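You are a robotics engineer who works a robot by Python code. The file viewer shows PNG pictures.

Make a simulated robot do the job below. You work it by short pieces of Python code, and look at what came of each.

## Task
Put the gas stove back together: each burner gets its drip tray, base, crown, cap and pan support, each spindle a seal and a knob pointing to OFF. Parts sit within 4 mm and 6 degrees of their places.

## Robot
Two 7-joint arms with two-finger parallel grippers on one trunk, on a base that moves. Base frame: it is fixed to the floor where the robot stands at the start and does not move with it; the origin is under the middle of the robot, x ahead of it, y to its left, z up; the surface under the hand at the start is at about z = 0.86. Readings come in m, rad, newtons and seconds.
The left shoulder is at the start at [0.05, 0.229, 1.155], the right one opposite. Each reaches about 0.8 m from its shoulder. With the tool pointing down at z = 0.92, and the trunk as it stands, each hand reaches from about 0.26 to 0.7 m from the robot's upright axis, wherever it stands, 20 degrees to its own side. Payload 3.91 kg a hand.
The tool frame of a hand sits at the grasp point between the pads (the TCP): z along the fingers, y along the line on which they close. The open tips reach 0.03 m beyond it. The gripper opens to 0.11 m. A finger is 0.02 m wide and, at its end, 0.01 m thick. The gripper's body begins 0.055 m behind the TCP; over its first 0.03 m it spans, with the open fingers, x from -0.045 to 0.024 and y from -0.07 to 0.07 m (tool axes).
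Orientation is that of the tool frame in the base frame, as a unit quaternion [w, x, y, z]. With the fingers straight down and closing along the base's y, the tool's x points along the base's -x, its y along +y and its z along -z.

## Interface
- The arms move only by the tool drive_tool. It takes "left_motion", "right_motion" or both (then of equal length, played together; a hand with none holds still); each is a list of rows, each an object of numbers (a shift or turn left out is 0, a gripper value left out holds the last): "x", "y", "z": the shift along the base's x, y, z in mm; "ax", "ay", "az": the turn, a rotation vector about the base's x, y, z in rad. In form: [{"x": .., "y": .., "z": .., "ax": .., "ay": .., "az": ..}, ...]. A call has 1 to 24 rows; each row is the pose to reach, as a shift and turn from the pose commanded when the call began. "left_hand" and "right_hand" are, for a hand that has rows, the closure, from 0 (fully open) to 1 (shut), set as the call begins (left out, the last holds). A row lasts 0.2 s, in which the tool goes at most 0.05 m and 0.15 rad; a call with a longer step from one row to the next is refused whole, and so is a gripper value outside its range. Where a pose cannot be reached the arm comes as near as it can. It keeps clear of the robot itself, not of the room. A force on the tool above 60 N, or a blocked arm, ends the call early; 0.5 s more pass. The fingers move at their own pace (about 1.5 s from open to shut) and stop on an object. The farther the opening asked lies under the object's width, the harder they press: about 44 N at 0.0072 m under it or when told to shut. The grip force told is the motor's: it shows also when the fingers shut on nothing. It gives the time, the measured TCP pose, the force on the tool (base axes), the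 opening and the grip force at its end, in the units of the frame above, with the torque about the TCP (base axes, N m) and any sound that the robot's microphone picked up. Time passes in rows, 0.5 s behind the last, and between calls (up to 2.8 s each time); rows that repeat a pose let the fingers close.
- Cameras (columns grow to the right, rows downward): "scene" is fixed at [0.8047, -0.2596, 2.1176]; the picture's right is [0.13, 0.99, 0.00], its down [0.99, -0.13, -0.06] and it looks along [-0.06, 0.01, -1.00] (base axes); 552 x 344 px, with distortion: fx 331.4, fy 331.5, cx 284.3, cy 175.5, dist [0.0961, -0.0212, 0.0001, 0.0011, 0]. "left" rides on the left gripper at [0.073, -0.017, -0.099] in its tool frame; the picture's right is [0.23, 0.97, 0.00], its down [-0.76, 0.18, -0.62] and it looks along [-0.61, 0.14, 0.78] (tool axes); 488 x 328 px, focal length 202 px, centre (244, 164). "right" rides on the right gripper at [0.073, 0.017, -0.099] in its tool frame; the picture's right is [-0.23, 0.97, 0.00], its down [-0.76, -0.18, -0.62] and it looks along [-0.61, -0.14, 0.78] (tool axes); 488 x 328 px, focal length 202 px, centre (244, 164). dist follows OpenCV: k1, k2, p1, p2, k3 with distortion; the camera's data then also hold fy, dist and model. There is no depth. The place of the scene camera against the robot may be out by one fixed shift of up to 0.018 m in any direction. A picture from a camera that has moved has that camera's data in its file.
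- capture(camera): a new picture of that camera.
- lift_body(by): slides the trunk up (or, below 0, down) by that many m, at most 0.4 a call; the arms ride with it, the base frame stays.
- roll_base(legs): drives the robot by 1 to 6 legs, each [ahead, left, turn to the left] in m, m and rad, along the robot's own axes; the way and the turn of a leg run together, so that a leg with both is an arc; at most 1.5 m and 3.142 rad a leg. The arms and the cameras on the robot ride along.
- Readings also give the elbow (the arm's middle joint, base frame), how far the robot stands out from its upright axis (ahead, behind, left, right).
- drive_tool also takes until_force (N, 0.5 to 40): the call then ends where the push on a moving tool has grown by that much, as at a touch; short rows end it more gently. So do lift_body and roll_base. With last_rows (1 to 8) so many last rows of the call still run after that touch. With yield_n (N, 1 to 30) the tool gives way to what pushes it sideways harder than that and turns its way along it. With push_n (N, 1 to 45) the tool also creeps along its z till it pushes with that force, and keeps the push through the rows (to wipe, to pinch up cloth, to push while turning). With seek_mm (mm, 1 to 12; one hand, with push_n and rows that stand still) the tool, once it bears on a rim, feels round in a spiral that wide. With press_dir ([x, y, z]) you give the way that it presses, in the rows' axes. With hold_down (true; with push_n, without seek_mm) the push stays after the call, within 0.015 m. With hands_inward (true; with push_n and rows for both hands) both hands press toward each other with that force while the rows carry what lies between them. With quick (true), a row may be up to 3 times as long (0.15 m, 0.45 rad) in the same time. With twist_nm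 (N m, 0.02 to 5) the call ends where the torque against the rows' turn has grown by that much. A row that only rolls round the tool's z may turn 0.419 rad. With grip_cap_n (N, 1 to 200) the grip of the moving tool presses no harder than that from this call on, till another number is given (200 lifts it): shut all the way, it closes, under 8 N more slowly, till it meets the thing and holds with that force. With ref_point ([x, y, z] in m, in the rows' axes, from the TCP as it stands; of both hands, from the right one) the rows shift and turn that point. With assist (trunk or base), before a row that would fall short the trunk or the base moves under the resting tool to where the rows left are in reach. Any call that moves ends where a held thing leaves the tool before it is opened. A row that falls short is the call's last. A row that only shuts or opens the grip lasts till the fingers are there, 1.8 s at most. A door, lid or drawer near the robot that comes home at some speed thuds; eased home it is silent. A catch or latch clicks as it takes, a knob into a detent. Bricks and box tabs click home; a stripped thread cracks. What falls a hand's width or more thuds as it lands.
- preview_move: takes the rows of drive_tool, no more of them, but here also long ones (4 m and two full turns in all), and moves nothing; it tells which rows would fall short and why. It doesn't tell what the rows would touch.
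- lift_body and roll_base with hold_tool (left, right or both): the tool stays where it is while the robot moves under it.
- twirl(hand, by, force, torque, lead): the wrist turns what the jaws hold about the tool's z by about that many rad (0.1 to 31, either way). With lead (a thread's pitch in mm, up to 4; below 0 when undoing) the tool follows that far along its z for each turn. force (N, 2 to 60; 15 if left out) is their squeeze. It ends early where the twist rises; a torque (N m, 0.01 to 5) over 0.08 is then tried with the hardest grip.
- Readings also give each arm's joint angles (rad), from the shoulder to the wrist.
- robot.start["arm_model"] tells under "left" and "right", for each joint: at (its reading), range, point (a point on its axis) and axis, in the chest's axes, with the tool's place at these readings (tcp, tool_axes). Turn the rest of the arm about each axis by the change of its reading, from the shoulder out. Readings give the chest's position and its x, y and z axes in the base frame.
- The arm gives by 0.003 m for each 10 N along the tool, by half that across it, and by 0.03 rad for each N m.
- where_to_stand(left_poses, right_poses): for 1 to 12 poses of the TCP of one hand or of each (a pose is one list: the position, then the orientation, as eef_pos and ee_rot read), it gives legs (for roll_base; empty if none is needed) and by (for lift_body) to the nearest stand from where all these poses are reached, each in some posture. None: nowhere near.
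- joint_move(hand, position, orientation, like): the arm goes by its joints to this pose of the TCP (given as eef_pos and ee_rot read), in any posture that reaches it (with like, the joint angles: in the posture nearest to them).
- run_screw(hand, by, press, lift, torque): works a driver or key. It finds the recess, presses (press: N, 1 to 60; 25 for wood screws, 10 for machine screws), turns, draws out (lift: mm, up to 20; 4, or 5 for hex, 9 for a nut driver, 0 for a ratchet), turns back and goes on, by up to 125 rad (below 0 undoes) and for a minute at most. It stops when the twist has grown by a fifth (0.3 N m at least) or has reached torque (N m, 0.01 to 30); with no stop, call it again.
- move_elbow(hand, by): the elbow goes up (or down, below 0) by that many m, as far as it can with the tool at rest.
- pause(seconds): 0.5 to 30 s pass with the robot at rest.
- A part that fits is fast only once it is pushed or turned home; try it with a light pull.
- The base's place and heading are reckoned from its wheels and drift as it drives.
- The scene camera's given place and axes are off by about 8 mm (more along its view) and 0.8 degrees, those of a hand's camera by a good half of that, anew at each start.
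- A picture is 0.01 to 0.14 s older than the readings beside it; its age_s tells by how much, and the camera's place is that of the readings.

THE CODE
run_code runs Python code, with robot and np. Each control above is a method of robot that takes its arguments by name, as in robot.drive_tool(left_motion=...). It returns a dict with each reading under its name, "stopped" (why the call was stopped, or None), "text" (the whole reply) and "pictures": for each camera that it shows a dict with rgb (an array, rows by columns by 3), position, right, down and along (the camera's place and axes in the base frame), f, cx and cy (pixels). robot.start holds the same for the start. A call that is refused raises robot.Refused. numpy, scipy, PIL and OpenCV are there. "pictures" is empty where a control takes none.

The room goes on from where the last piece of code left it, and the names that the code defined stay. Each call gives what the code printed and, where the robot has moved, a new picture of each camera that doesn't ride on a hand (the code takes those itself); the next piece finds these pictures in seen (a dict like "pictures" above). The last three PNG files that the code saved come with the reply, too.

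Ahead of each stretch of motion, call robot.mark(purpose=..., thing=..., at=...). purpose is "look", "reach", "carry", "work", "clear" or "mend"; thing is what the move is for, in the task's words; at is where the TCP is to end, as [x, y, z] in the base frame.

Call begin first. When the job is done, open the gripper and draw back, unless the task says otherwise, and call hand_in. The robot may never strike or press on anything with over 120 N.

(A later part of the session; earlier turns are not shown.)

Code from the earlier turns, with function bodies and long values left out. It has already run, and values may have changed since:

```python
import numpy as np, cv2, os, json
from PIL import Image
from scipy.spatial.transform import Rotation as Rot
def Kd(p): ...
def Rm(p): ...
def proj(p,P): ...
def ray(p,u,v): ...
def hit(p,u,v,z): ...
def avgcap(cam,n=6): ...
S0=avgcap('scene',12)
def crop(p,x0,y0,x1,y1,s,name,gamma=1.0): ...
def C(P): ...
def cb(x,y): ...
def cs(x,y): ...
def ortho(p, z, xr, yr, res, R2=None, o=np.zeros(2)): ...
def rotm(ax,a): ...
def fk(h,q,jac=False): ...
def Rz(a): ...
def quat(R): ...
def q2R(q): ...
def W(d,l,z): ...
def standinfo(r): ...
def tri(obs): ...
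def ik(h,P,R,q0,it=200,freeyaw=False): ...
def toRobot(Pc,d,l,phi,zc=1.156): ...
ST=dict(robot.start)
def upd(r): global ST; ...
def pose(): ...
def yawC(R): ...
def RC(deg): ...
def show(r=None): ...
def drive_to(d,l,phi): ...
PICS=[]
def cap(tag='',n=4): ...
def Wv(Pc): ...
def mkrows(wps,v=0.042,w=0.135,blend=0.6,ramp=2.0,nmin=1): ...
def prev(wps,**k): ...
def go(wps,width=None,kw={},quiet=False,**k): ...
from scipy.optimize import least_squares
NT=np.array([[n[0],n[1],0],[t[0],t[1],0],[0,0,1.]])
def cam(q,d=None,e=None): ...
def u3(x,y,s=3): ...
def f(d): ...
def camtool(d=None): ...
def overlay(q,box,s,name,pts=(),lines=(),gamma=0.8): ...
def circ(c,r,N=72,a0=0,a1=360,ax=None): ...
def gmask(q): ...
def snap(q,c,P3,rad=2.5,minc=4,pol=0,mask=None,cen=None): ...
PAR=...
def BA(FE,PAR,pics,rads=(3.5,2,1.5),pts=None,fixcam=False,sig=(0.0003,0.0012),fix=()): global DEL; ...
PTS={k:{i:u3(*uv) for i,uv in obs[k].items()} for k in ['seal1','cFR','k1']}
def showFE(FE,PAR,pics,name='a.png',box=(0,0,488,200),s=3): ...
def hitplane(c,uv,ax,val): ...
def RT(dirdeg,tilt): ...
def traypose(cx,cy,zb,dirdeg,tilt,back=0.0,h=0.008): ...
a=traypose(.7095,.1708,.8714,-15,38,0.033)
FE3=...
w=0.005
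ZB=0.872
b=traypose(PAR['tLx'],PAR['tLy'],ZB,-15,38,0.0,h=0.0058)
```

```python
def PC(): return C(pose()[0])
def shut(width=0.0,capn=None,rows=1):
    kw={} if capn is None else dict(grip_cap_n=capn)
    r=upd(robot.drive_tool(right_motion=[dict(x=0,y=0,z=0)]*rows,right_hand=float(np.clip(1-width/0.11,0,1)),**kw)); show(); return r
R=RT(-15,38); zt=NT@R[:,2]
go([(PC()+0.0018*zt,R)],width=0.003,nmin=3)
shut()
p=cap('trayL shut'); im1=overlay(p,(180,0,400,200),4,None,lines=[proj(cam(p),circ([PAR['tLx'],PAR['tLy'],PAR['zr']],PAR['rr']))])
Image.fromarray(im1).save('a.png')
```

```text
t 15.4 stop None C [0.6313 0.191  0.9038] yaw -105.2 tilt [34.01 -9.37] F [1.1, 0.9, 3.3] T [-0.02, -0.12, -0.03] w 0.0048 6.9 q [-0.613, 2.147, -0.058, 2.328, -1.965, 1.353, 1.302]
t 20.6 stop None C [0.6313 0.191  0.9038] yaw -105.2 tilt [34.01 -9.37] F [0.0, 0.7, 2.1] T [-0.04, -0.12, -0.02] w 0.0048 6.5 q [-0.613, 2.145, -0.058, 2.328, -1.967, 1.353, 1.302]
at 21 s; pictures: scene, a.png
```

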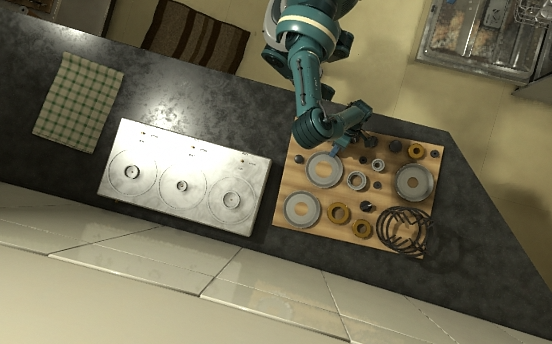

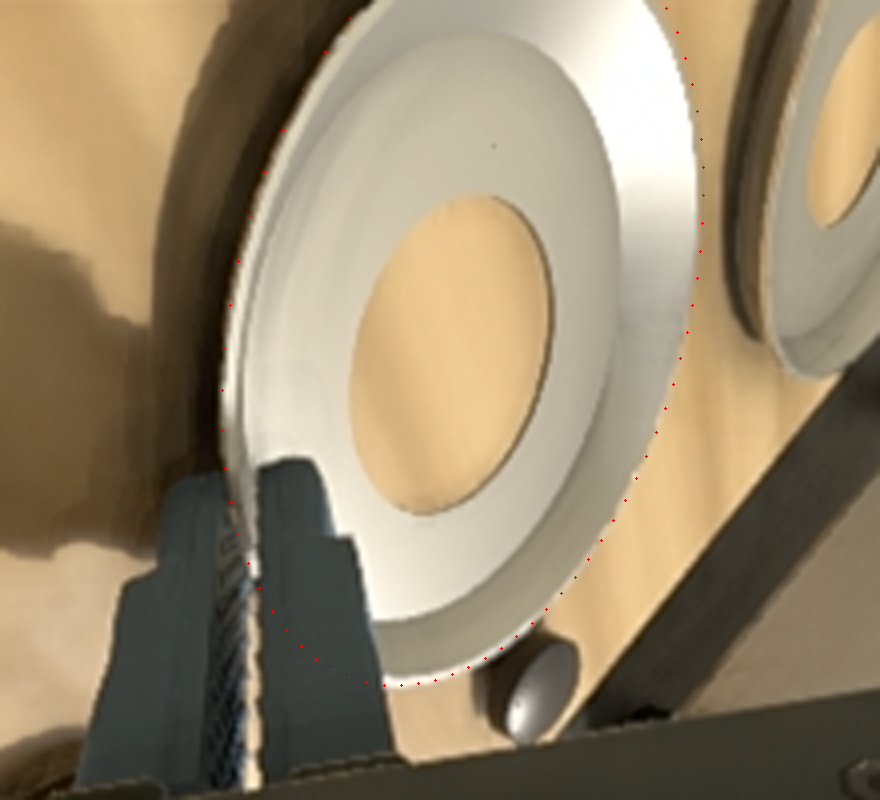

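```python
print(ST['text'])
print(upd(robot.pause(seconds=0.5))['text'])
```

```text
t: 20.6
left_eef_pos: [0.2474, 0.3116, 1.1643]
left_ee_rot: [0.0, -0.517, 0.856, 0.0]
left_force: [-0.3, -0.1, 0.5]
left_mean force: [-0.02, -0.01, -0.06]
left_torque: [-0.02, -0.04, 0.02]
left_gripper_width: 0.1099
left_gripper_force: 0.1
left_joint angles: [1.913, 0.478, -1.358, 1.695, -1.206, 1.887, -1.833]
left_elbow: [-0.0309, 0.3565, 1.2538]
right_eef_pos: [0.6562, -0.0667, 0.9038]
right_ee_rot: [0.293, 0.849, 0.416, 0.142]
right_force: [0.0, 0.7, 2.1]
right_mean force: [0.57, -0.17, 2.95]
right_torque: [-0.04, -0.12, -0.02]
right_gripper_width: 0.0048
right_gripper_force: 6.5
right_joint angles: [-0.613, 2.145, -0.058, 2.328, -1.967, 1.353, 1.302]
right_elbow: [0.6417, -0.1726, 1.2811]
right joints allow a turn about the tool's z of: [1.92, -4.363]
trunk travel left (down, up): [-0.375, 0.128]
robot x, y, heading: [0.1356, -0.0868, 1.08]
stands out: [0.453, 0.295, 0.418, 0.564]
chest position: [0.1325, -0.089, 1.1563]
chest axes: [[0.4673, 0.8841, 0.0001], [-0.8841, 0.4673, -0.0002], [-0.0002, 0.0, 1.0]]
t: 21.1
left_eef_pos: [0.2474, 0.3116, 1.1643]
left_ee_rot: [0.0, -0.517, 0.856, 0.0]
left_force: [-0.4, -0.5, 0.2]
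left_mean force: [-0.08, -0.07, 0.02]
left_torque: [0.01, 0.01, -0.01]
left_gripper_width: 0.1099
left_gripper_force: 0.0
left_joint angles: [1.913, 0.478, -1.358, 1.695, -1.206, 1.887, -1.833]
left_elbow: [-0.0309, 0.3565, 1.2538]
right_eef_pos: [0.6562, -0.0667, 0.9038]
right_ee_rot: [0.293, 0.849, 0.416, 0.142]
right_force: [0.5, -0.3, 2.5]
right_mean force: [0.23, 0.0, 2.71]
right_torque: [-0.04, -0.11, -0.04]
right_gripper_width: 0.0048
right_gripper_force: 6.6
right_joint angles: [-0.613, 2.145, -0.058, 2.328, -1.967, 1.353, 1.302]
right_elbow: [0.6417, -0.1726, 1.2811]
trunk travel left (down, up): [-0.375, 0.128]
robot x, y, heading: [0.1356, -0.0868, 1.08]
stands out: [0.453, 0.295, 0.418, 0.564]
chest position: [0.1325, -0.089, 1.1563]
chest axes: [[0.4673, 0.8841, 0.0001], [-0.8841, 0.4673, -0.0002], [-0.0002, 0.0, 1.0]]
at 21 s; pictures: scene
```

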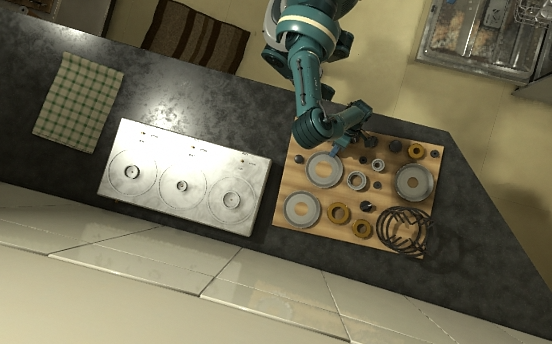

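```python
r=shut(0.0,capn=44,rows=3)
```

```text
t 21.8 stop None C [0.6313 0.191  0.9038] yaw -105.2 tilt [34.01 -9.37] F [0.3, 0.1, 2.5] T [-0.03, -0.12, -0.01] w 0.0048 6.6 q [-0.613, 2.145, -0.058, 2.328, -1.967, 1.353, 1.302]
at 22 s; pictures: scene
```

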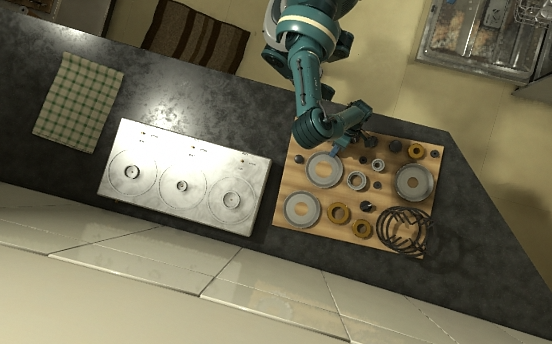

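```python
robot.mark(purpose='mend',thing='large drip tray',at=[float(v) for v in pose()[0]])
r=shut(0.007,capn=200)
r=shut(0.0)
```

```text
t 22.6 stop None C [0.6307 0.19   0.9043] yaw -104.7 tilt [34.12 -9.12] F [1.0, -0.9, 2.9] T [-0.03, -0.07, -0.05] w 0.0068 0.0 q [-0.609, 2.147, -0.061, 2.33, -1.97, 1.351, 1.297]
t 23.2 stop None C [0.6306 0.1896 0.9044] yaw -105.0 tilt [34.28 -9.29] F [-0.6, -0.5, 3.5] T [0.0, -0.34, -0.08] w 0.0038 44.2 q [-0.614, 2.147, -0.059, 2.332, -1.972, 1.354, 1.306]
at 23 s; pictures: scene
```

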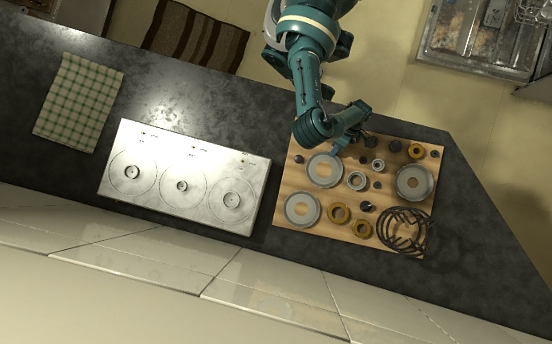

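```python
robot.mark(purpose='carry',thing='large drip tray',at=[float(v) for v in W(0.825,-0.12,0.965)])
P0=PC()
go([(P0+[0.005,0,0.04],RT(-15,38))],v=0.02)
p=cap('trayL lifted')
im1=overlay(p,(180,0,400,200),5,'a.png',lines=[proj(cam(p),circ(np.array([PAR['tLx'],PAR['tLy'],PAR['zr']])+PC()-P0,PAR['rr']))])
```

```text
t 24.5 stop None C [0.6361 0.191  0.9438] yaw -104.8 tilt [33.63 -9.13] F [0.2, 0.6, -1.0] T [0.06, 0.02, -0.02] w 0.0033 44.0 q [-0.375, 2.169, -0.164, 2.363, -1.869, 1.363, 1.182]
at 25 s; pictures: scene, a.png
```

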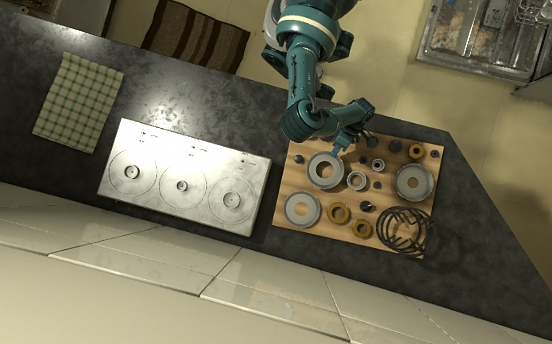

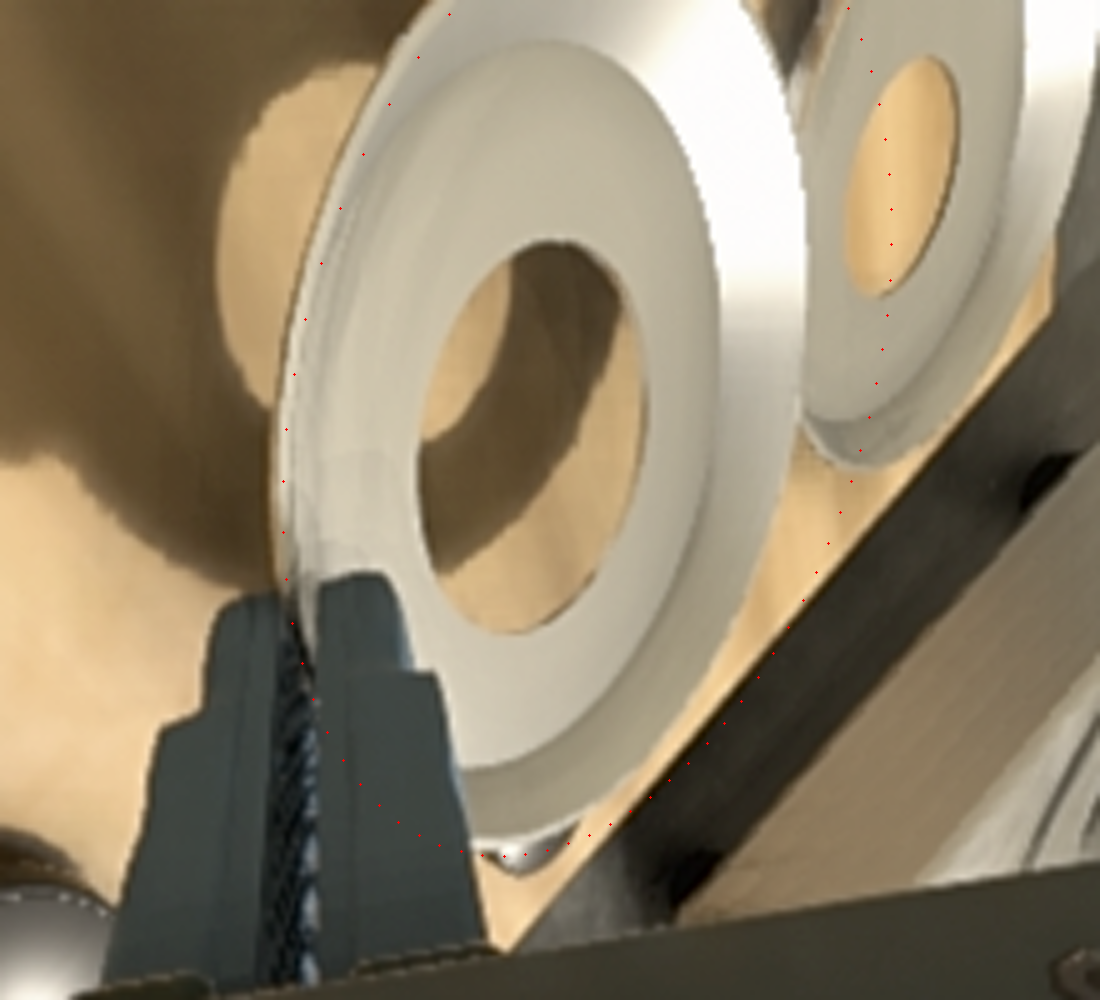

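```python
def rings_pts(x,rg,N=90):
    # x: centre(3), tilt(2); rg: (dz,r,pol[,a0,a1])
    Rr=Rot.from_rotvec([x[3],x[4],0]).as_matrix()
    a0,a1=(rg[3],rg[4]) if len(rg)>3 else (0,360)
    return circ([0,0,rg[0]],rg[1],N,a0,a1)@Rr.T+x[:3]
def fitobj(qs,x0,rings,sig=(1,1,1,1,1),rads=(5,3,2,1.5),minc=4,verb=True):
    if not isinstance(qs,list): qs=[qs]
    x0=np.array(list(x0)+[0]*(5-len(x0)),float); x=x0.copy(); sig=np.array(sig,float); cs_=[cam(q) for q in qs]
    for rad in rads:
        OB=[]
        for q,c in zip(qs,cs_):
            for rg in rings:
                ce=Rot.from_rotvec([x[3],x[4],0]).apply([0,0,rg[0]])+x[:3]
                idx,pt,nr,st=snap(q,c,rings_pts(x,rg),rad,minc=minc,pol=rg[2],cen=ce)
                if len(idx): OB.append((c,rg,idx,pt,nr))
        sc=max(0.3,rad/4)
        def res(x): return np.concatenate([np.sum((proj(c,rings_pts(x,rg)[idx])-pt)*nr,1) for c,rg,idx,pt,nr in OB])
        def f(x):
            e=res(x); return np.r_[np.sign(e)*np.sqrt(np.log1p((e/sc)**2))*0.5,(x-x0)/sig]
        s=least_squares(f,x,x_scale=0.001); x=s.x
    e=res(x); sd=np.sqrt(np.diag(np.linalg.pinv(s.jac.T@s.jac)))
    if verb: print('fit',(x[:3]*1e3).round(1),'tilt',np.degrees(x[3:]).round(1),'sd',(sd[:3]*1e3).round(1),np.degrees(sd[3:]).round(1),'n',len(e),'med',np.median(np.abs(e)).round(2))
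    return x
def objlines(q,x,rings): return [proj(cam(q),rings_pts(x,rg)) for rg in rings]
def TRAY(h): return [(0.0012,h,0),(0.0012,0.0569,0),(0.0132,0.0691,0)]
c0=np.array([PAR['tLx'],PAR['tLy'],ZB])+PC()-P0
th=np.radians(9); 
x=fitobj(p,list(c0+[-0.001,0,-0.010])+[th*0.26,th*0.97],TRAY(0.0312),rads=(7,5,3,2,1.5))
overlay(p,(180,0,400,200),5,'a.png',lines=objlines(p,x,TRAY(0.0312)))
def totool(x):
    P,R=pose(); Rc=NT@R
    return Rc.T@(x[:3]-C(P)), Rc.T@Rot.from_rotvec([x[3],x[4],0]).apply([0,0,1])
HO,HN=totool(x); print(HO,HN,np.degrees(np.arctan2(HN[1],-HN[2])))
```

```text
fit [712.6 173.1 904.7] tilt [0.5 6.3] sd [0.4 0.3 0.4] [0.2 0.2] n 190 med 0.39
[0.00238361 0.03865042 0.07880473] [ 0.01385086  0.69027234 -0.72341707] 43.656914872563206
at 25 s; pictures: a.png
```

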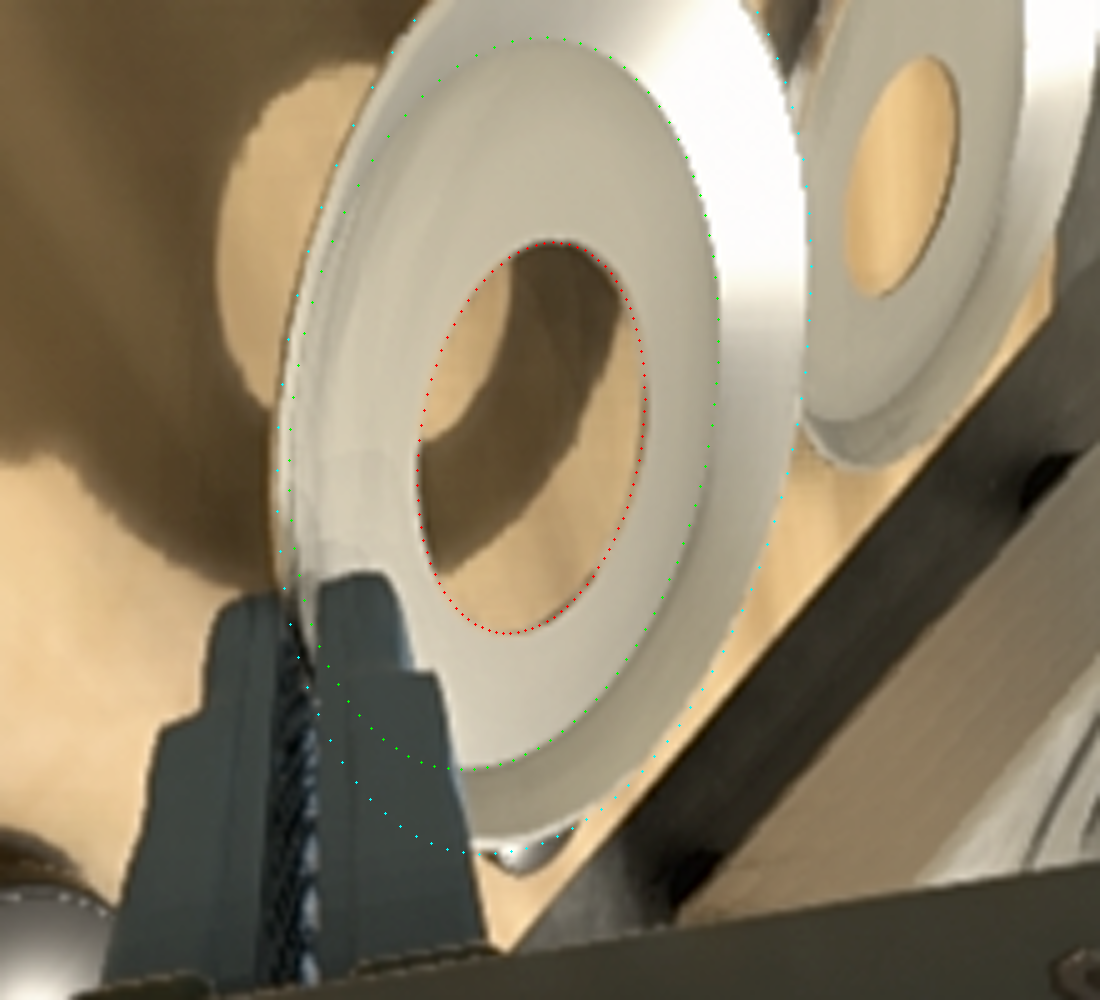

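```python
def scam(d,S=None):
    S=S0 if S is None else S
    R=Rot.from_rotvec(d[3:]).as_matrix()@Rm(S)@NT.T
    return dict(S,position=NT@S['position']+d[:3],right=R[0],down=R[1],along=R[2])
kp=[((PAR['tLx'],PAR['tLy'],.873),(470,517)),((PAR['tSx'],PAR['tSy'],.873),(1181,622)),((PAR['tMx'],PAR['tMy'],.873),(292,831)),
    ((PAR['bLx'],PAR['bLy'],.8955),(734,604)),((PAR['bSx'],PAR['bSy'],.8955),(906,481)),((PAR['bMx'],PAR['bMy'],.8955),(342,205))]
def f(x):
    c=scam(x[:6]); out=[(proj(c,np.array(P))-cb(*uv))/0.2 for P,uv in kp]
    X=x[6:9]; out+=[(proj(c,X)-cs(1316,1054))/0.6,(proj(cam(PICS[3]),X)-u3(1370,221))/1.0]
    X=x[9:12]; out+=[(proj(c,X)-cs(1259,447))/0.4,(proj(cam(PICS[1]),X+[0,0,0.0])-u3(198,645))/0.7]
    X=x[12:15]; out+=[(proj(c,X)-cs(1488,432))/0.6,(proj(cam(PICS[1]),X)-u3(308,578))/1.0]
    X=x[15:18]; out+=[(proj(c,X)-cs(1171,760))/0.4,(proj(cam(PICS[3]),X)-(u3(527,845,9)+[370,60]))/0.7]
    return np.r_[np.concatenate(out),x[:3]/0.012,x[3:6]/0.012]
s=least_squares(f,np.r_[np.zeros(6),1.01,-.02,.93,.76,-.12,.94,.73,-.02,.93,.9,-.12,.95],x_scale=0.001); SD=s.x[:6]
print(s.x.round(4),s.fun.round(1))
SC=scam(SD)
for k,v,z in [('bM',(378,535),.935),('bS',(776,645),.935),('bL',(1171,758),.935),('s1',(466,223),.94),('s2',(866,337),.94),('s3',(1259,447),.94)]: print(k,hit(SC,*cs(*v),z).round(4))
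bl=s.x[15:18]
overlay(PICS[3],(370,60,480,190),9,'a.png',gamma=1.3,lines=[proj(cam(PICS[3]),circ(bl,0.029)),proj(cam(PICS[3]),circ(bl-[0,0,.016],0.029)),proj(cam(PICS[3]),circ(bl-[0,0,.015],0.087))])
print(tri([(cam(PICS[1]),u3(189,657)),(SC,cs(1259,447))]))
```

```text
[ 0.0031 -0.0032 -0.0051 -0.0063  0.0075  0.0006  1.0135 -0.0256  0.9322  0.764  -0.1199  0.9448  0.7325 -0.0227  0.935   0.9064 -0.1186  0.9513] [-0.5 -0.9 -0.2 -0.3 -0.1  0.1  0.3  0.7  0.2 -0.   0.2 -0.  -0.4 -0.5  0.  -0.5  0.1  0.2 -0.1 -0.1  0.6  1.5 -1.1 -0.6 -0.  -0.   0.  -0.   0.3 -0.3 -0.4
 -0.5  0.6  0.1]
bM [ 0.9028 -0.4822  0.935 ]
bS [ 0.9041 -0.3026  0.935 ]
bL [ 0.9064 -0.1214  0.935 ]
s1 [ 0.7605 -0.4832  0.94  ]
s2 [ 0.7624 -0.3016  0.94  ]
s3 [ 0.7635 -0.1208  0.94  ]
(array([ 0.76429644, -0.11866318,  0.95425277]), [array([0.1, 0. ]), array([-0. , -0.1])])
at 25 s; pictures: a.png
```

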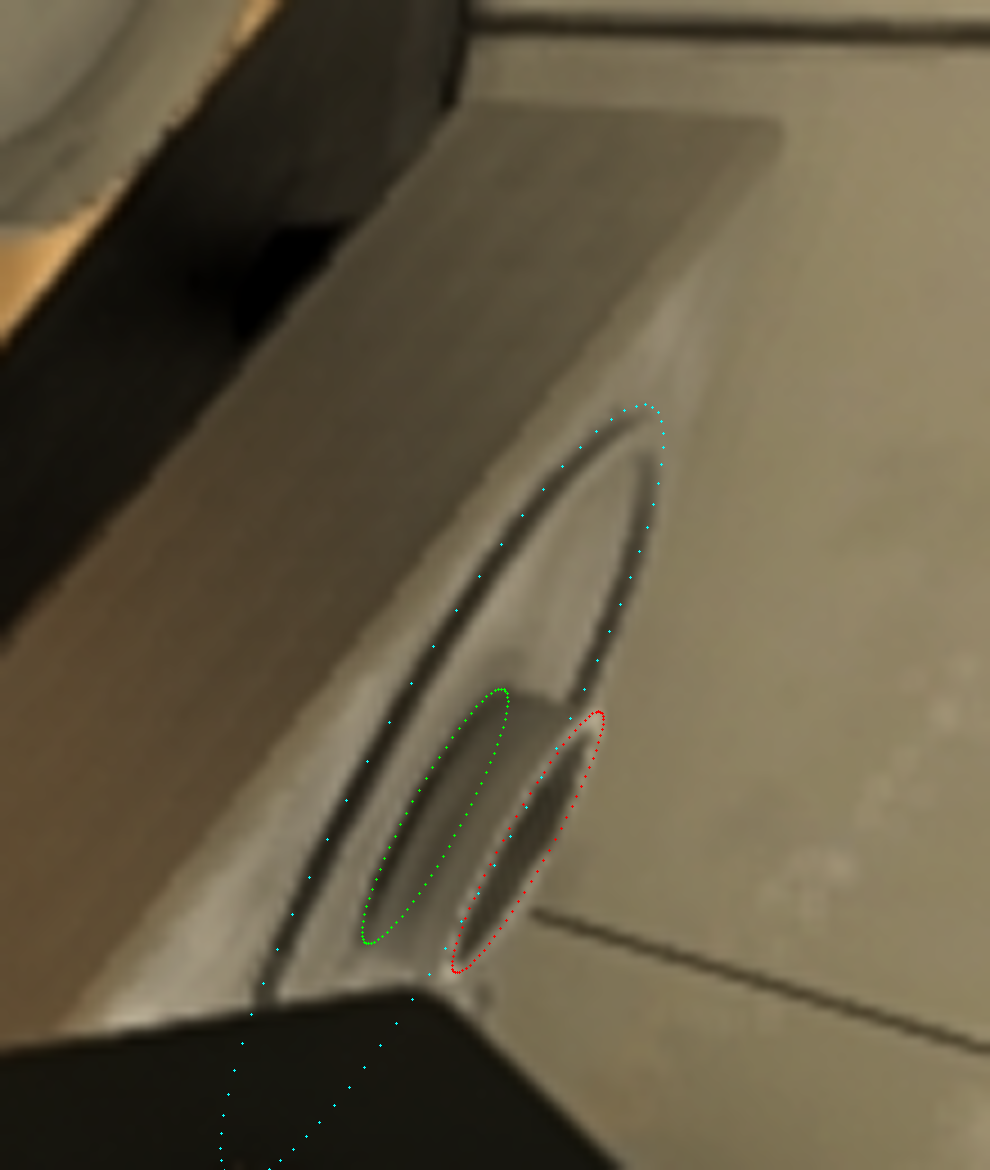

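```python
def level(R,HN):
    nn=R@HN; ax=np.cross(nn,[0,0,1.]); s_=np.linalg.norm(ax)
    return R if s_<1e-9 else rotm(ax,np.arctan2(s_,nn[2]))@R
def objpose(c,R,lev=True):
    R=level(R,HN) if lev else R
    return np.array(c,float)-NT@R@HO,R
R=RT(-15,44)
w=[objpose((0.775,0.165,0.975),R),objpose((0.87,0.05,0.985),R),objpose((0.9064,-0.10,0.985),R),objpose((0.9064,-0.120,0.968),R)]
r=prev(w,v=0.035)
if 'every row' in r['text']:
    go(w,v=0.035)
    p=cap('trayL hover')
    P,Rr=pose(); x0=list(C(P)+NT@Rr@HO)+[0,0]
    x=fitobj(p,x0,TRAY(0.0312))
    NECKL=[(0.016,0.029,0),(0,0.029,0),(0.001,0.087,0)]
    overlay(p,(100,0,400,200),5,'a.png',lines=objlines(p,x,TRAY(0.0312))+objlines(p,np.array([0.9064,-0.12,0.935,0,0]),NECKL),gamma=1.2)
```

```text
14 rows: right hand would fall short: row 11, 12, 13, 14 (row 11: joint 2 at its end (1 is at the shoulder); short by 0.009 m and 0.0 rad; another posture of the arm reaches the last pose; with assist the robot looks for a place from which the rows are in reach)
at 25 s; pictures: scene
```

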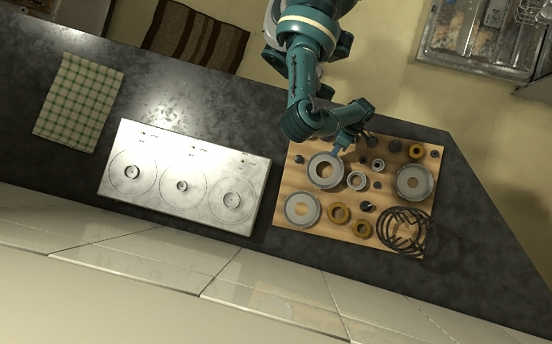

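```python
w=[objpose((0.775,0.165,0.975),RT(-22,44)),objpose((0.87,0.05,0.985),RT(-38,44)),objpose((0.9064,-0.10,0.985),RT(-50,44)),objpose((0.9064,-0.120,0.968),RT(-50,44))]
r=prev(w+[objpose((0.9064,-0.120,0.935),RT(-50,44))],v=0.035)
if 'every row' in r['text']:
    go(w,v=0.035)
    p=cap('trayL hover')
    P,Rr=pose(); x0=list(C(P)+NT@Rr@HO)+[0,0]
    x=fitobj(p,x0,TRAY(0.0312))
    NECKL=[(0.016,0.029,0),(0,0.029,0),(0.001,0.087,0)]
    overlay(p,(100,0,400,200),5,'a.png',lines=objlines(p,x,TRAY(0.0312))+objlines(p,np.array([0.9064,-0.12,0.935,0,0]),NECKL),gamma=1.2)
    overlay(p,(0,0,488,240),3,'b.png',gamma=1.2)
```

```text
14 rows: every row is in reach
t 27.7 stop None C [ 0.8512 -0.0589  0.9972] yaw -139.9 tilt [ 26.14 -29.7 ] F [-0.3, 0.1, -1.9] T [0.05, 0.05, 0.0] w 0.0033 43.6 q [0.288, 2.398, -1.353, 1.944, -1.752, 0.962, 0.761]
fit [ 905.7 -121.1  967.6] tilt [ 0.3 -0.5] sd [0.3 0.5 0.4] [0.2 0.2] n 174 med 0.31
at 28 s; pictures: scene, a.png, b.png
```

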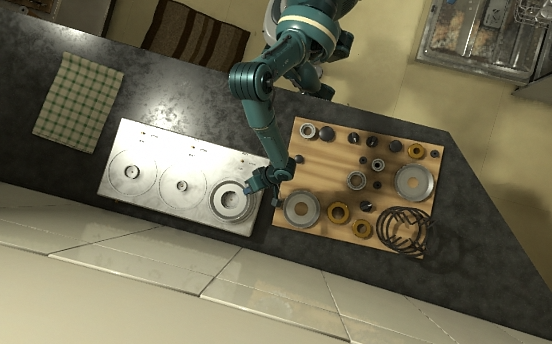

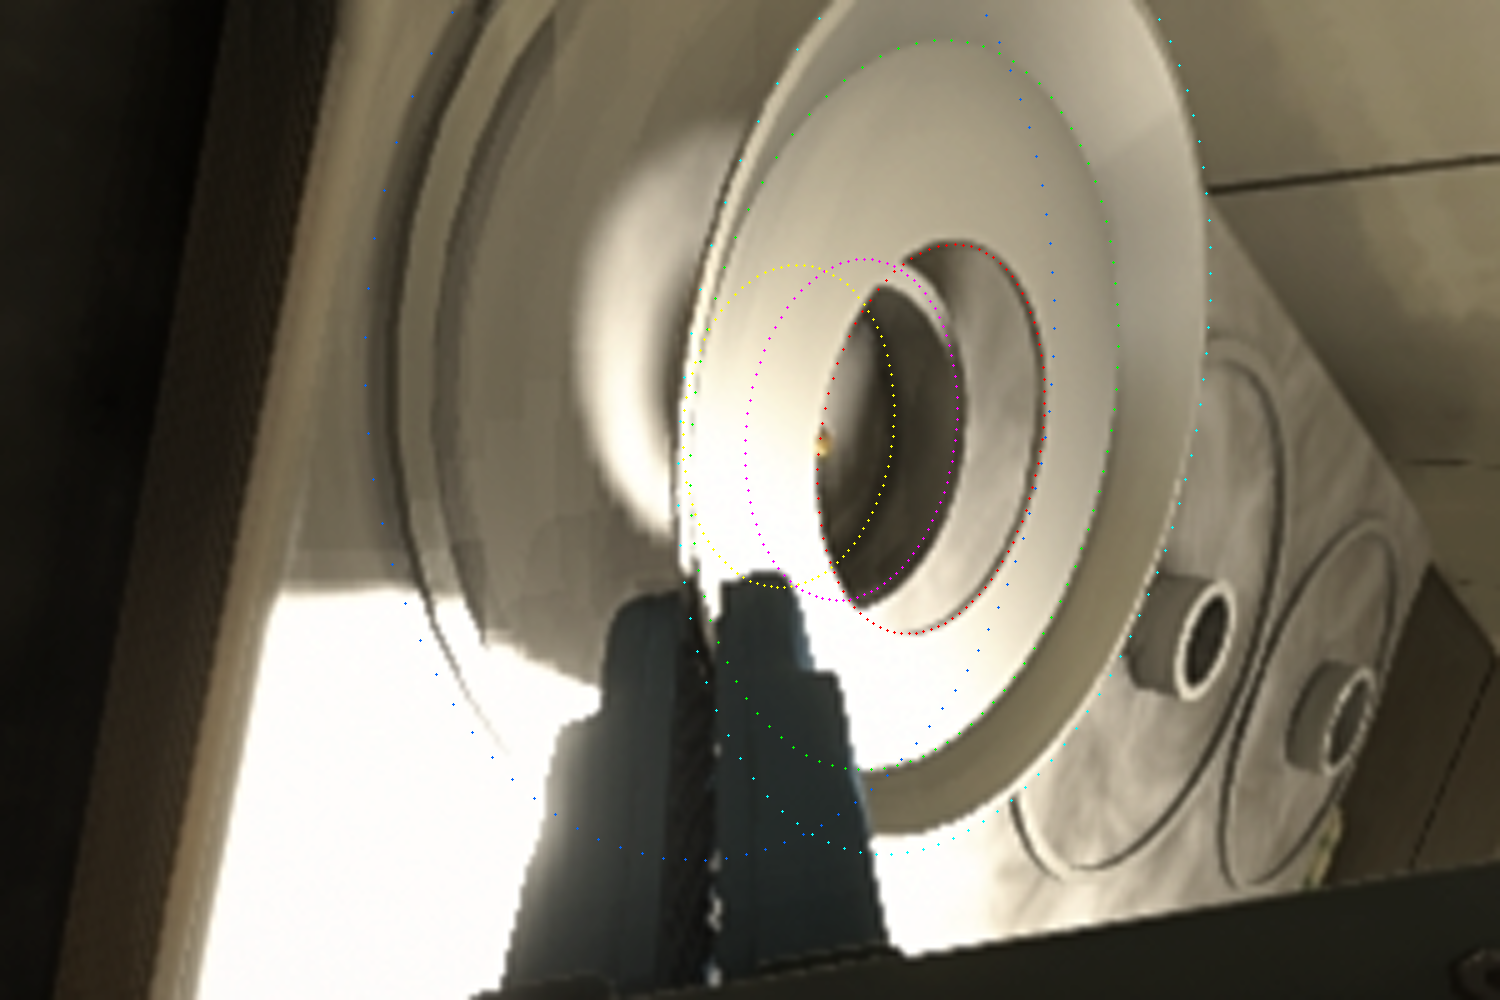

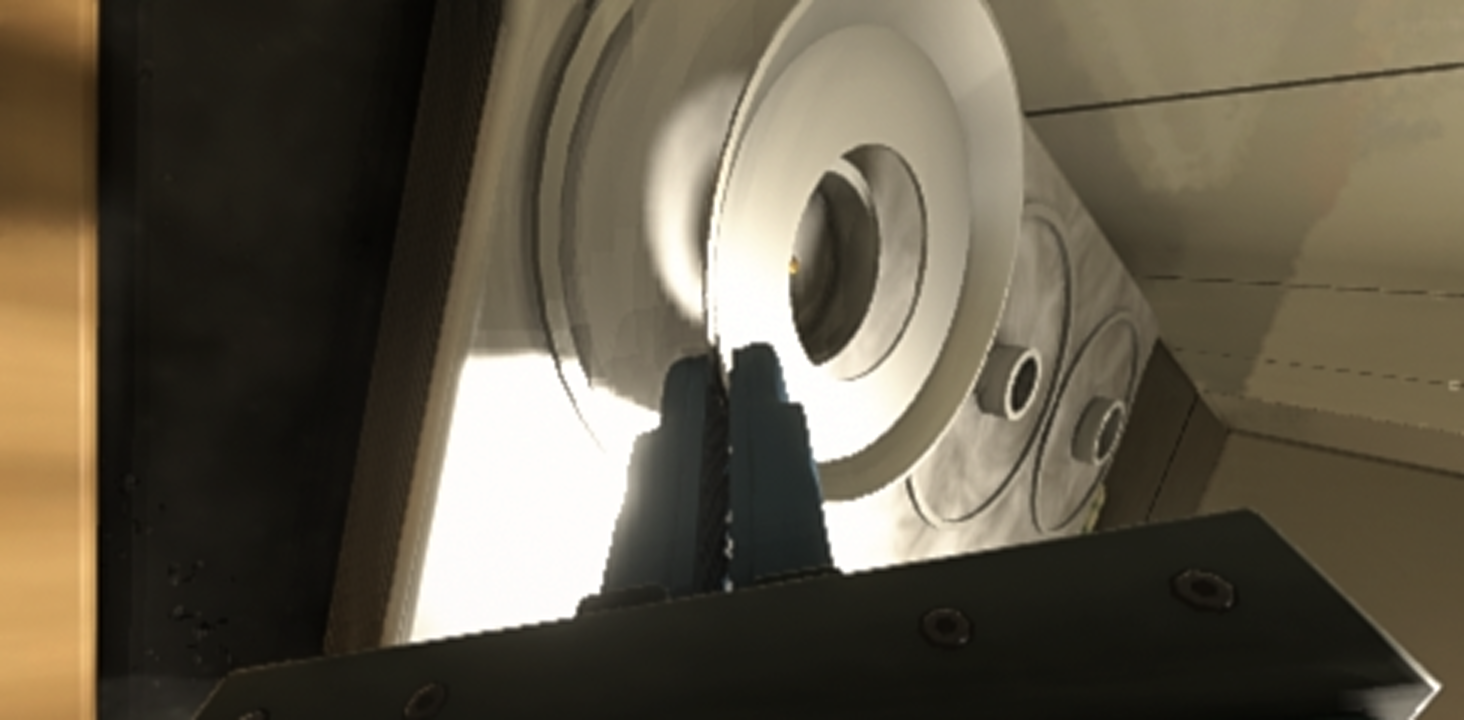

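```python
def ptdist(c,P3,pts):
    uv=proj(c,P3); d=np.linalg.norm(pts[:,None]-uv[None],axis=2); j=d.argmin(1)
    tg=np.gradient(uv,axis=0); tg/=np.linalg.norm(tg,axis=1)[:,None]; nr=np.c_[tg[:,1],-tg[:,0]]
    return np.sum((pts-uv[j])*nr[j],1)
def fitpts(q,x0,rp,sig=(1,1,1,1,1),verb=True):
    c=cam(q); x0=np.array(list(x0)+[0]*(5-len(x0)),float)
    def f(x): return np.r_[np.concatenate([ptdist(c,rings_pts(x,rg,720),np.array(pts)) for rg,pts in rp])/0.5,(x-x0)/np.array(sig)]
    s=least_squares(f,x0,x_scale=0.001); x=s.x
    if verb: print('fit',(x[:3]*1e3).round(1),'tilt',np.degrees(x[3:]).round(1),'res',(s.fun[:-5]*0.5).round(1))
    return x
def U(pts,s,x0=0,y0=0): return np.array([u3(a,b,s)+[x0,y0] for a,b in pts])
rim=U([(828,10),(760,110),(712,230),(680,380),(672,480),(880,833),(940,826),(1020,775),(1100,680),(1165,540),(1200,370),(1205,230),(1190,120),(1145,10)],5,100)
hol=U([(955,241),(1020,280),(1045,380),(1030,510),(975,605),(910,633),(850,600),(818,500),(822,420),(860,310),(900,262)],5,100)
flo=U([(940,40),(1060,95),(1117,330),(1095,530),(1020,665),(880,770),(790,150)],5,100)
T3=TRAY(0.0312)
x1=fitpts(p,x,[(T3[0],hol),(T3[2],rim)])
x2=fitpts(p,x,[(T3[0],hol),(T3[2],rim),(T3[1],flo)])
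x3=fitobj(p,x2,T3,rads=(2,1.5))
overlay(p,(220,0,360,180),8,'a.png',lines=objlines(p,x3,T3),gamma=1.5)
overlay(p,(250,40,320,135),12,'b.png',gamma=1.0)
```

```text
fit [ 907.4 -124.8  964.2] tilt [-1.  -0.9] res [-0.7 -1.2 -0.4 -1.3 -2.1 -1.8 -0.8  0.2  0.4  0.  -0.4  0.1 -0.2 -0.  -0.1 -0.5  1.1  0.6  0.8  0.4  0.3  0.8  0.6  0.1  0.2]
fit [ 907.1 -123.7  965.2] tilt [-0.7 -1. ] res [-0.5 -0.9 -0.2 -1.1 -1.9 -1.4 -0.6  0.1  0.3 -0.1 -0.4  0.2 -0.3 -0.2 -0.3 -0.7  1.8  1.2  1.1  0.5  0.4  1.   0.9  0.7  1.  -0.7 -2.   0.4 -1.5 -0.3 -2.2
  1.3]
fit [ 905.7 -121.2  967.5] tilt [ 0.3 -0.5] sd [0.3 0.5 0.4] [0.2 0.2] n 175 med 0.31
at 28 s; pictures: a.png, b.png
```

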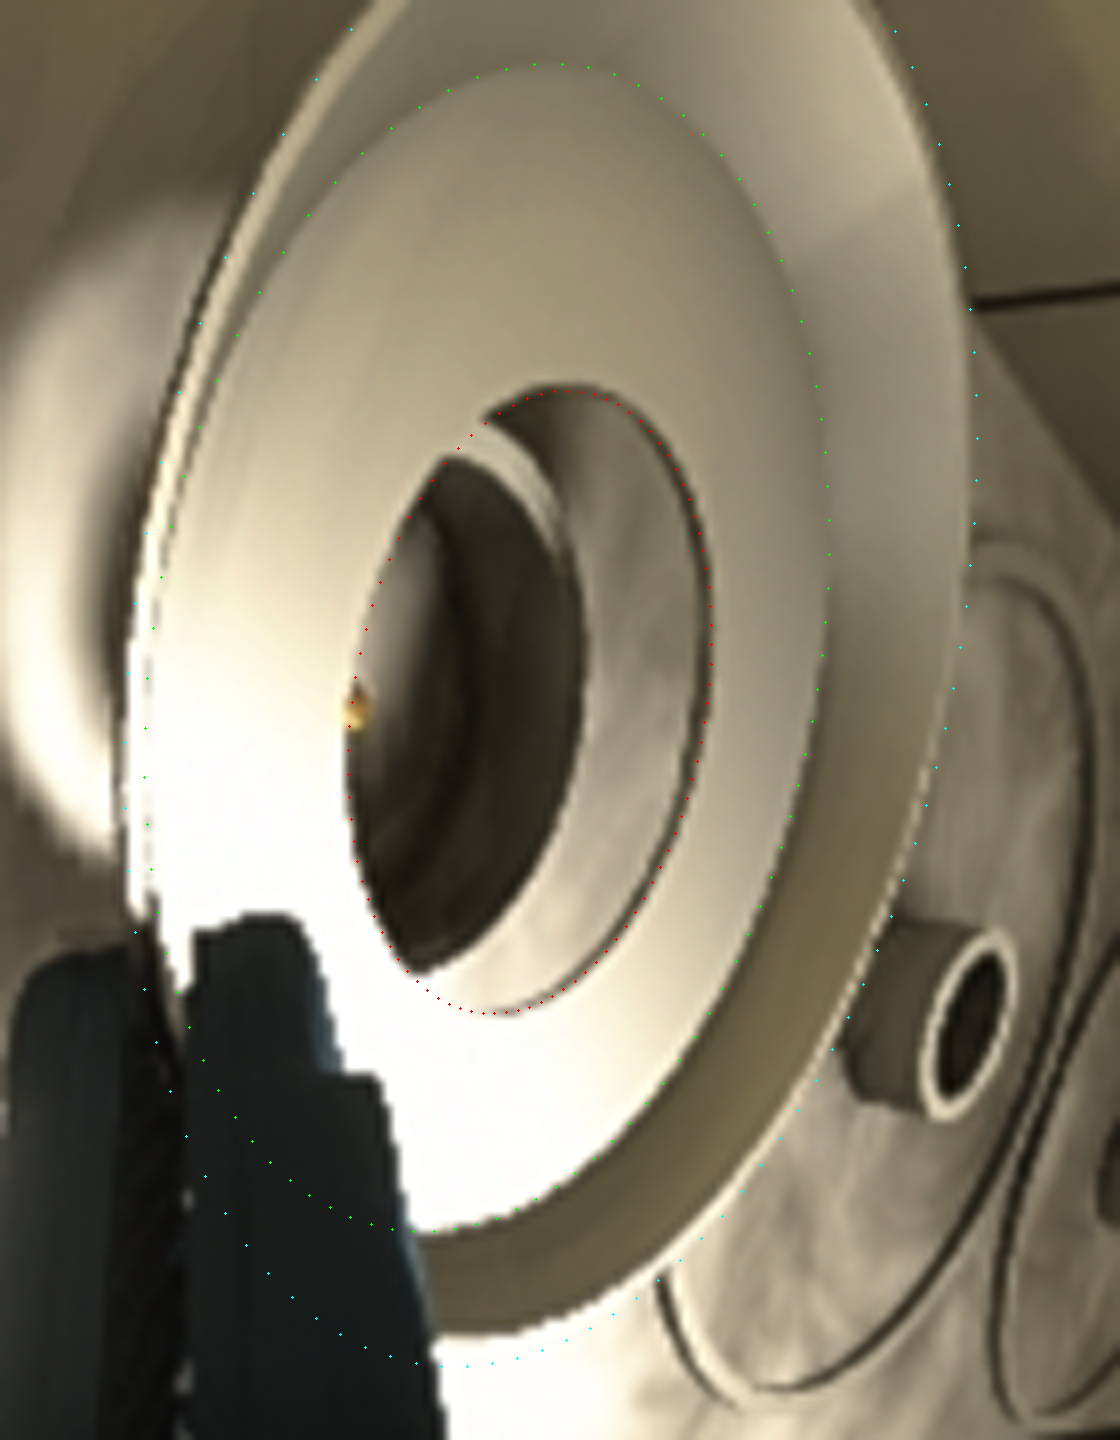

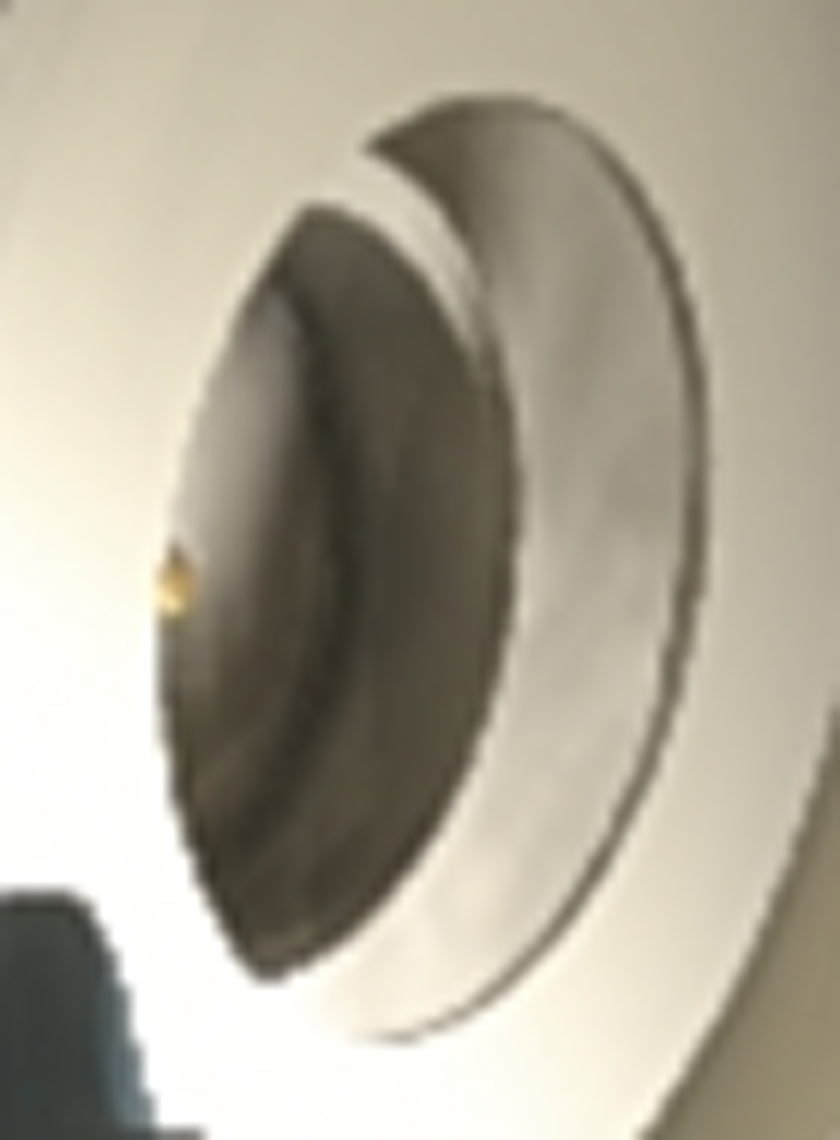

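```python
i7=len(PICS)-1; print(i7)
nk_o=U([(365,150),(430,195),(475,260),(502,350),(520,480),(510,620),(480,750),(420,860),(340,940),(275,980)],12,250,40)
nk_i=U([(315,205),(390,245),(450,320)],12,250,40)
jet=u3(172,588,12)+[250,40]
sS=U([(995,928),(1017,970),(1005,1040),(975,1100),(943,1121),(921,1075),(932,1010),(960,950)],8,220,0)
nk3=U([(597,712),(445,975)],9,370,60)
nb3=U([(505,690),(470,720),(410,810),(367,905),(364,940)],9,370,60)
c7=cam(PICS[i7]); c3=cam(PICS[3])
def f(x):
    L=x[:3]; Sx=np.r_[x[3:5],x[2]]; ro,ri,rs,h=x[5:9]
    out=[ptdist(c7,circ(L,ro,720),nk_o)/0.4,ptdist(c7,circ(L,ri,720),nk_i)/0.4,ptdist(c7,circ(Sx,rs,720),sS)/0.4,
         (proj(c3,L)-(u3(524,845,9)+[370,60]))/0.6,ptdist(c3,circ(L-[0,0,h],ro,720),nb3)/0.8,(proj(c7,np.r_[L[:2],x[9]])-jet)/0.7,
         (proj(SC,np.r_[L[:2],x[9]])-cs(1171,758))/0.5,(proj(SC,np.r_[Sx[:2],x[9]])-cs(776,645))/0.5,[(ro-rs-0.012)/0.0004,(x[9]-L[2]+h-0.004)/0.003]]
    return np.concatenate(out)
s=least_squares(f,[.9064,-.12,.951,.904,-.3026,.029,.026,.017,.016,.938],x_scale=0.001); print((s.x*1e3).round(1),s.fun.round(1),(np.sqrt(np.diag(np.linalg.pinv(s.jac.T@s.jac)))*1e3).round(1))
xs=s.x
q=dict(p); q['rgb']=np.clip((p['rgb'].astype(float)-30)*2.5,0,255).astype(np.uint8)
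overlay(q,(250,40,320,135),12,'b.png',gamma=1.0,lines=[proj(c7,circ(xs[:3],xs[5])),proj(c7,circ(xs[:3],xs[6])),proj(c7,circ(xs[:3]-[0,0,xs[8]],xs[6]))])
```

```text
7
[ 906.  -121.1  951.7  903.8 -301.    30.7   25.9   18.9   15.7  940.5] [ 0.8 -0.4 -0.8  0.3  0.3  0.3 -0.8 -0.2  0.8  0.1  0.   0.4 -0.6  0.2 -0.1 -0.4 -0.6  0.   0.2 -0.3 -0.9  0.3  1.8 -0.2 -0.1 -0.3 -0.2  0.6 -0.  -1.1 -0.3
 -0.1 -0.1 -0.  -0.6  0.2] [0.3 0.7 0.6 0.4 1.4 0.3 0.3 0.3 0.8 1.1]
at 28 s; pictures: b.png
```

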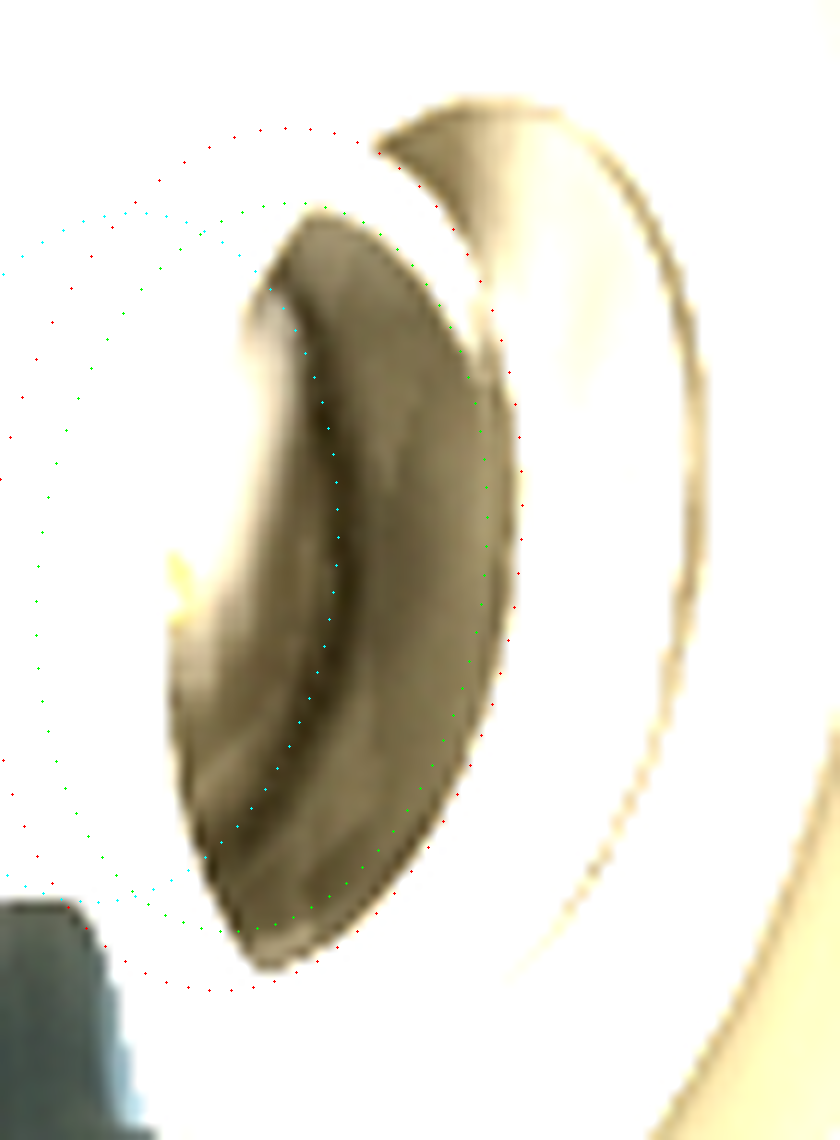

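```python
HO,HN=totool(x3); Rcur=pose()[1]
tg=objpose((0.906,-0.1211,0.933),Rcur)
r=go([tg],kw=dict(until_force=2.0),v=0.006)
p=cap('trayL down')
P,Rr=pose(); x0=list(C(P)+NT@Rr@HO)+[0,0]; print(np.round(x0,4))
x=fitobj(p,x0,T3)
overlay(p,(200,0,380,180),6,'a.png',lines=objlines(p,x,T3),gamma=1.3)
```

```text
t 30.0 stop stopped in row 8 (right hand): the force on the tool changed by as much as was asked; the commanded pose now lies on the row's line, as far along as the tool got C [ 0.8531 -0.0588  0.965 ] yaw -140.0 tilt [ 25.9  -30.26] F [0.3, 0.4, 1.0] T [0.0, 0.03, -0.02] w 0.0033 44.0 q [0.264, 2.309, -1.372, 1.922, -1.813, 0.955, 0.838]
[ 0.9073 -0.1215  0.9359  0.      0.    ]
fit [ 909.2 -124.2  933.4] tilt [-0.8 -1.1] sd [0.3 0.5 0.4] [0.2 0.2] n 153 med 0.35
at 30 s; pictures: scene, a.png
```

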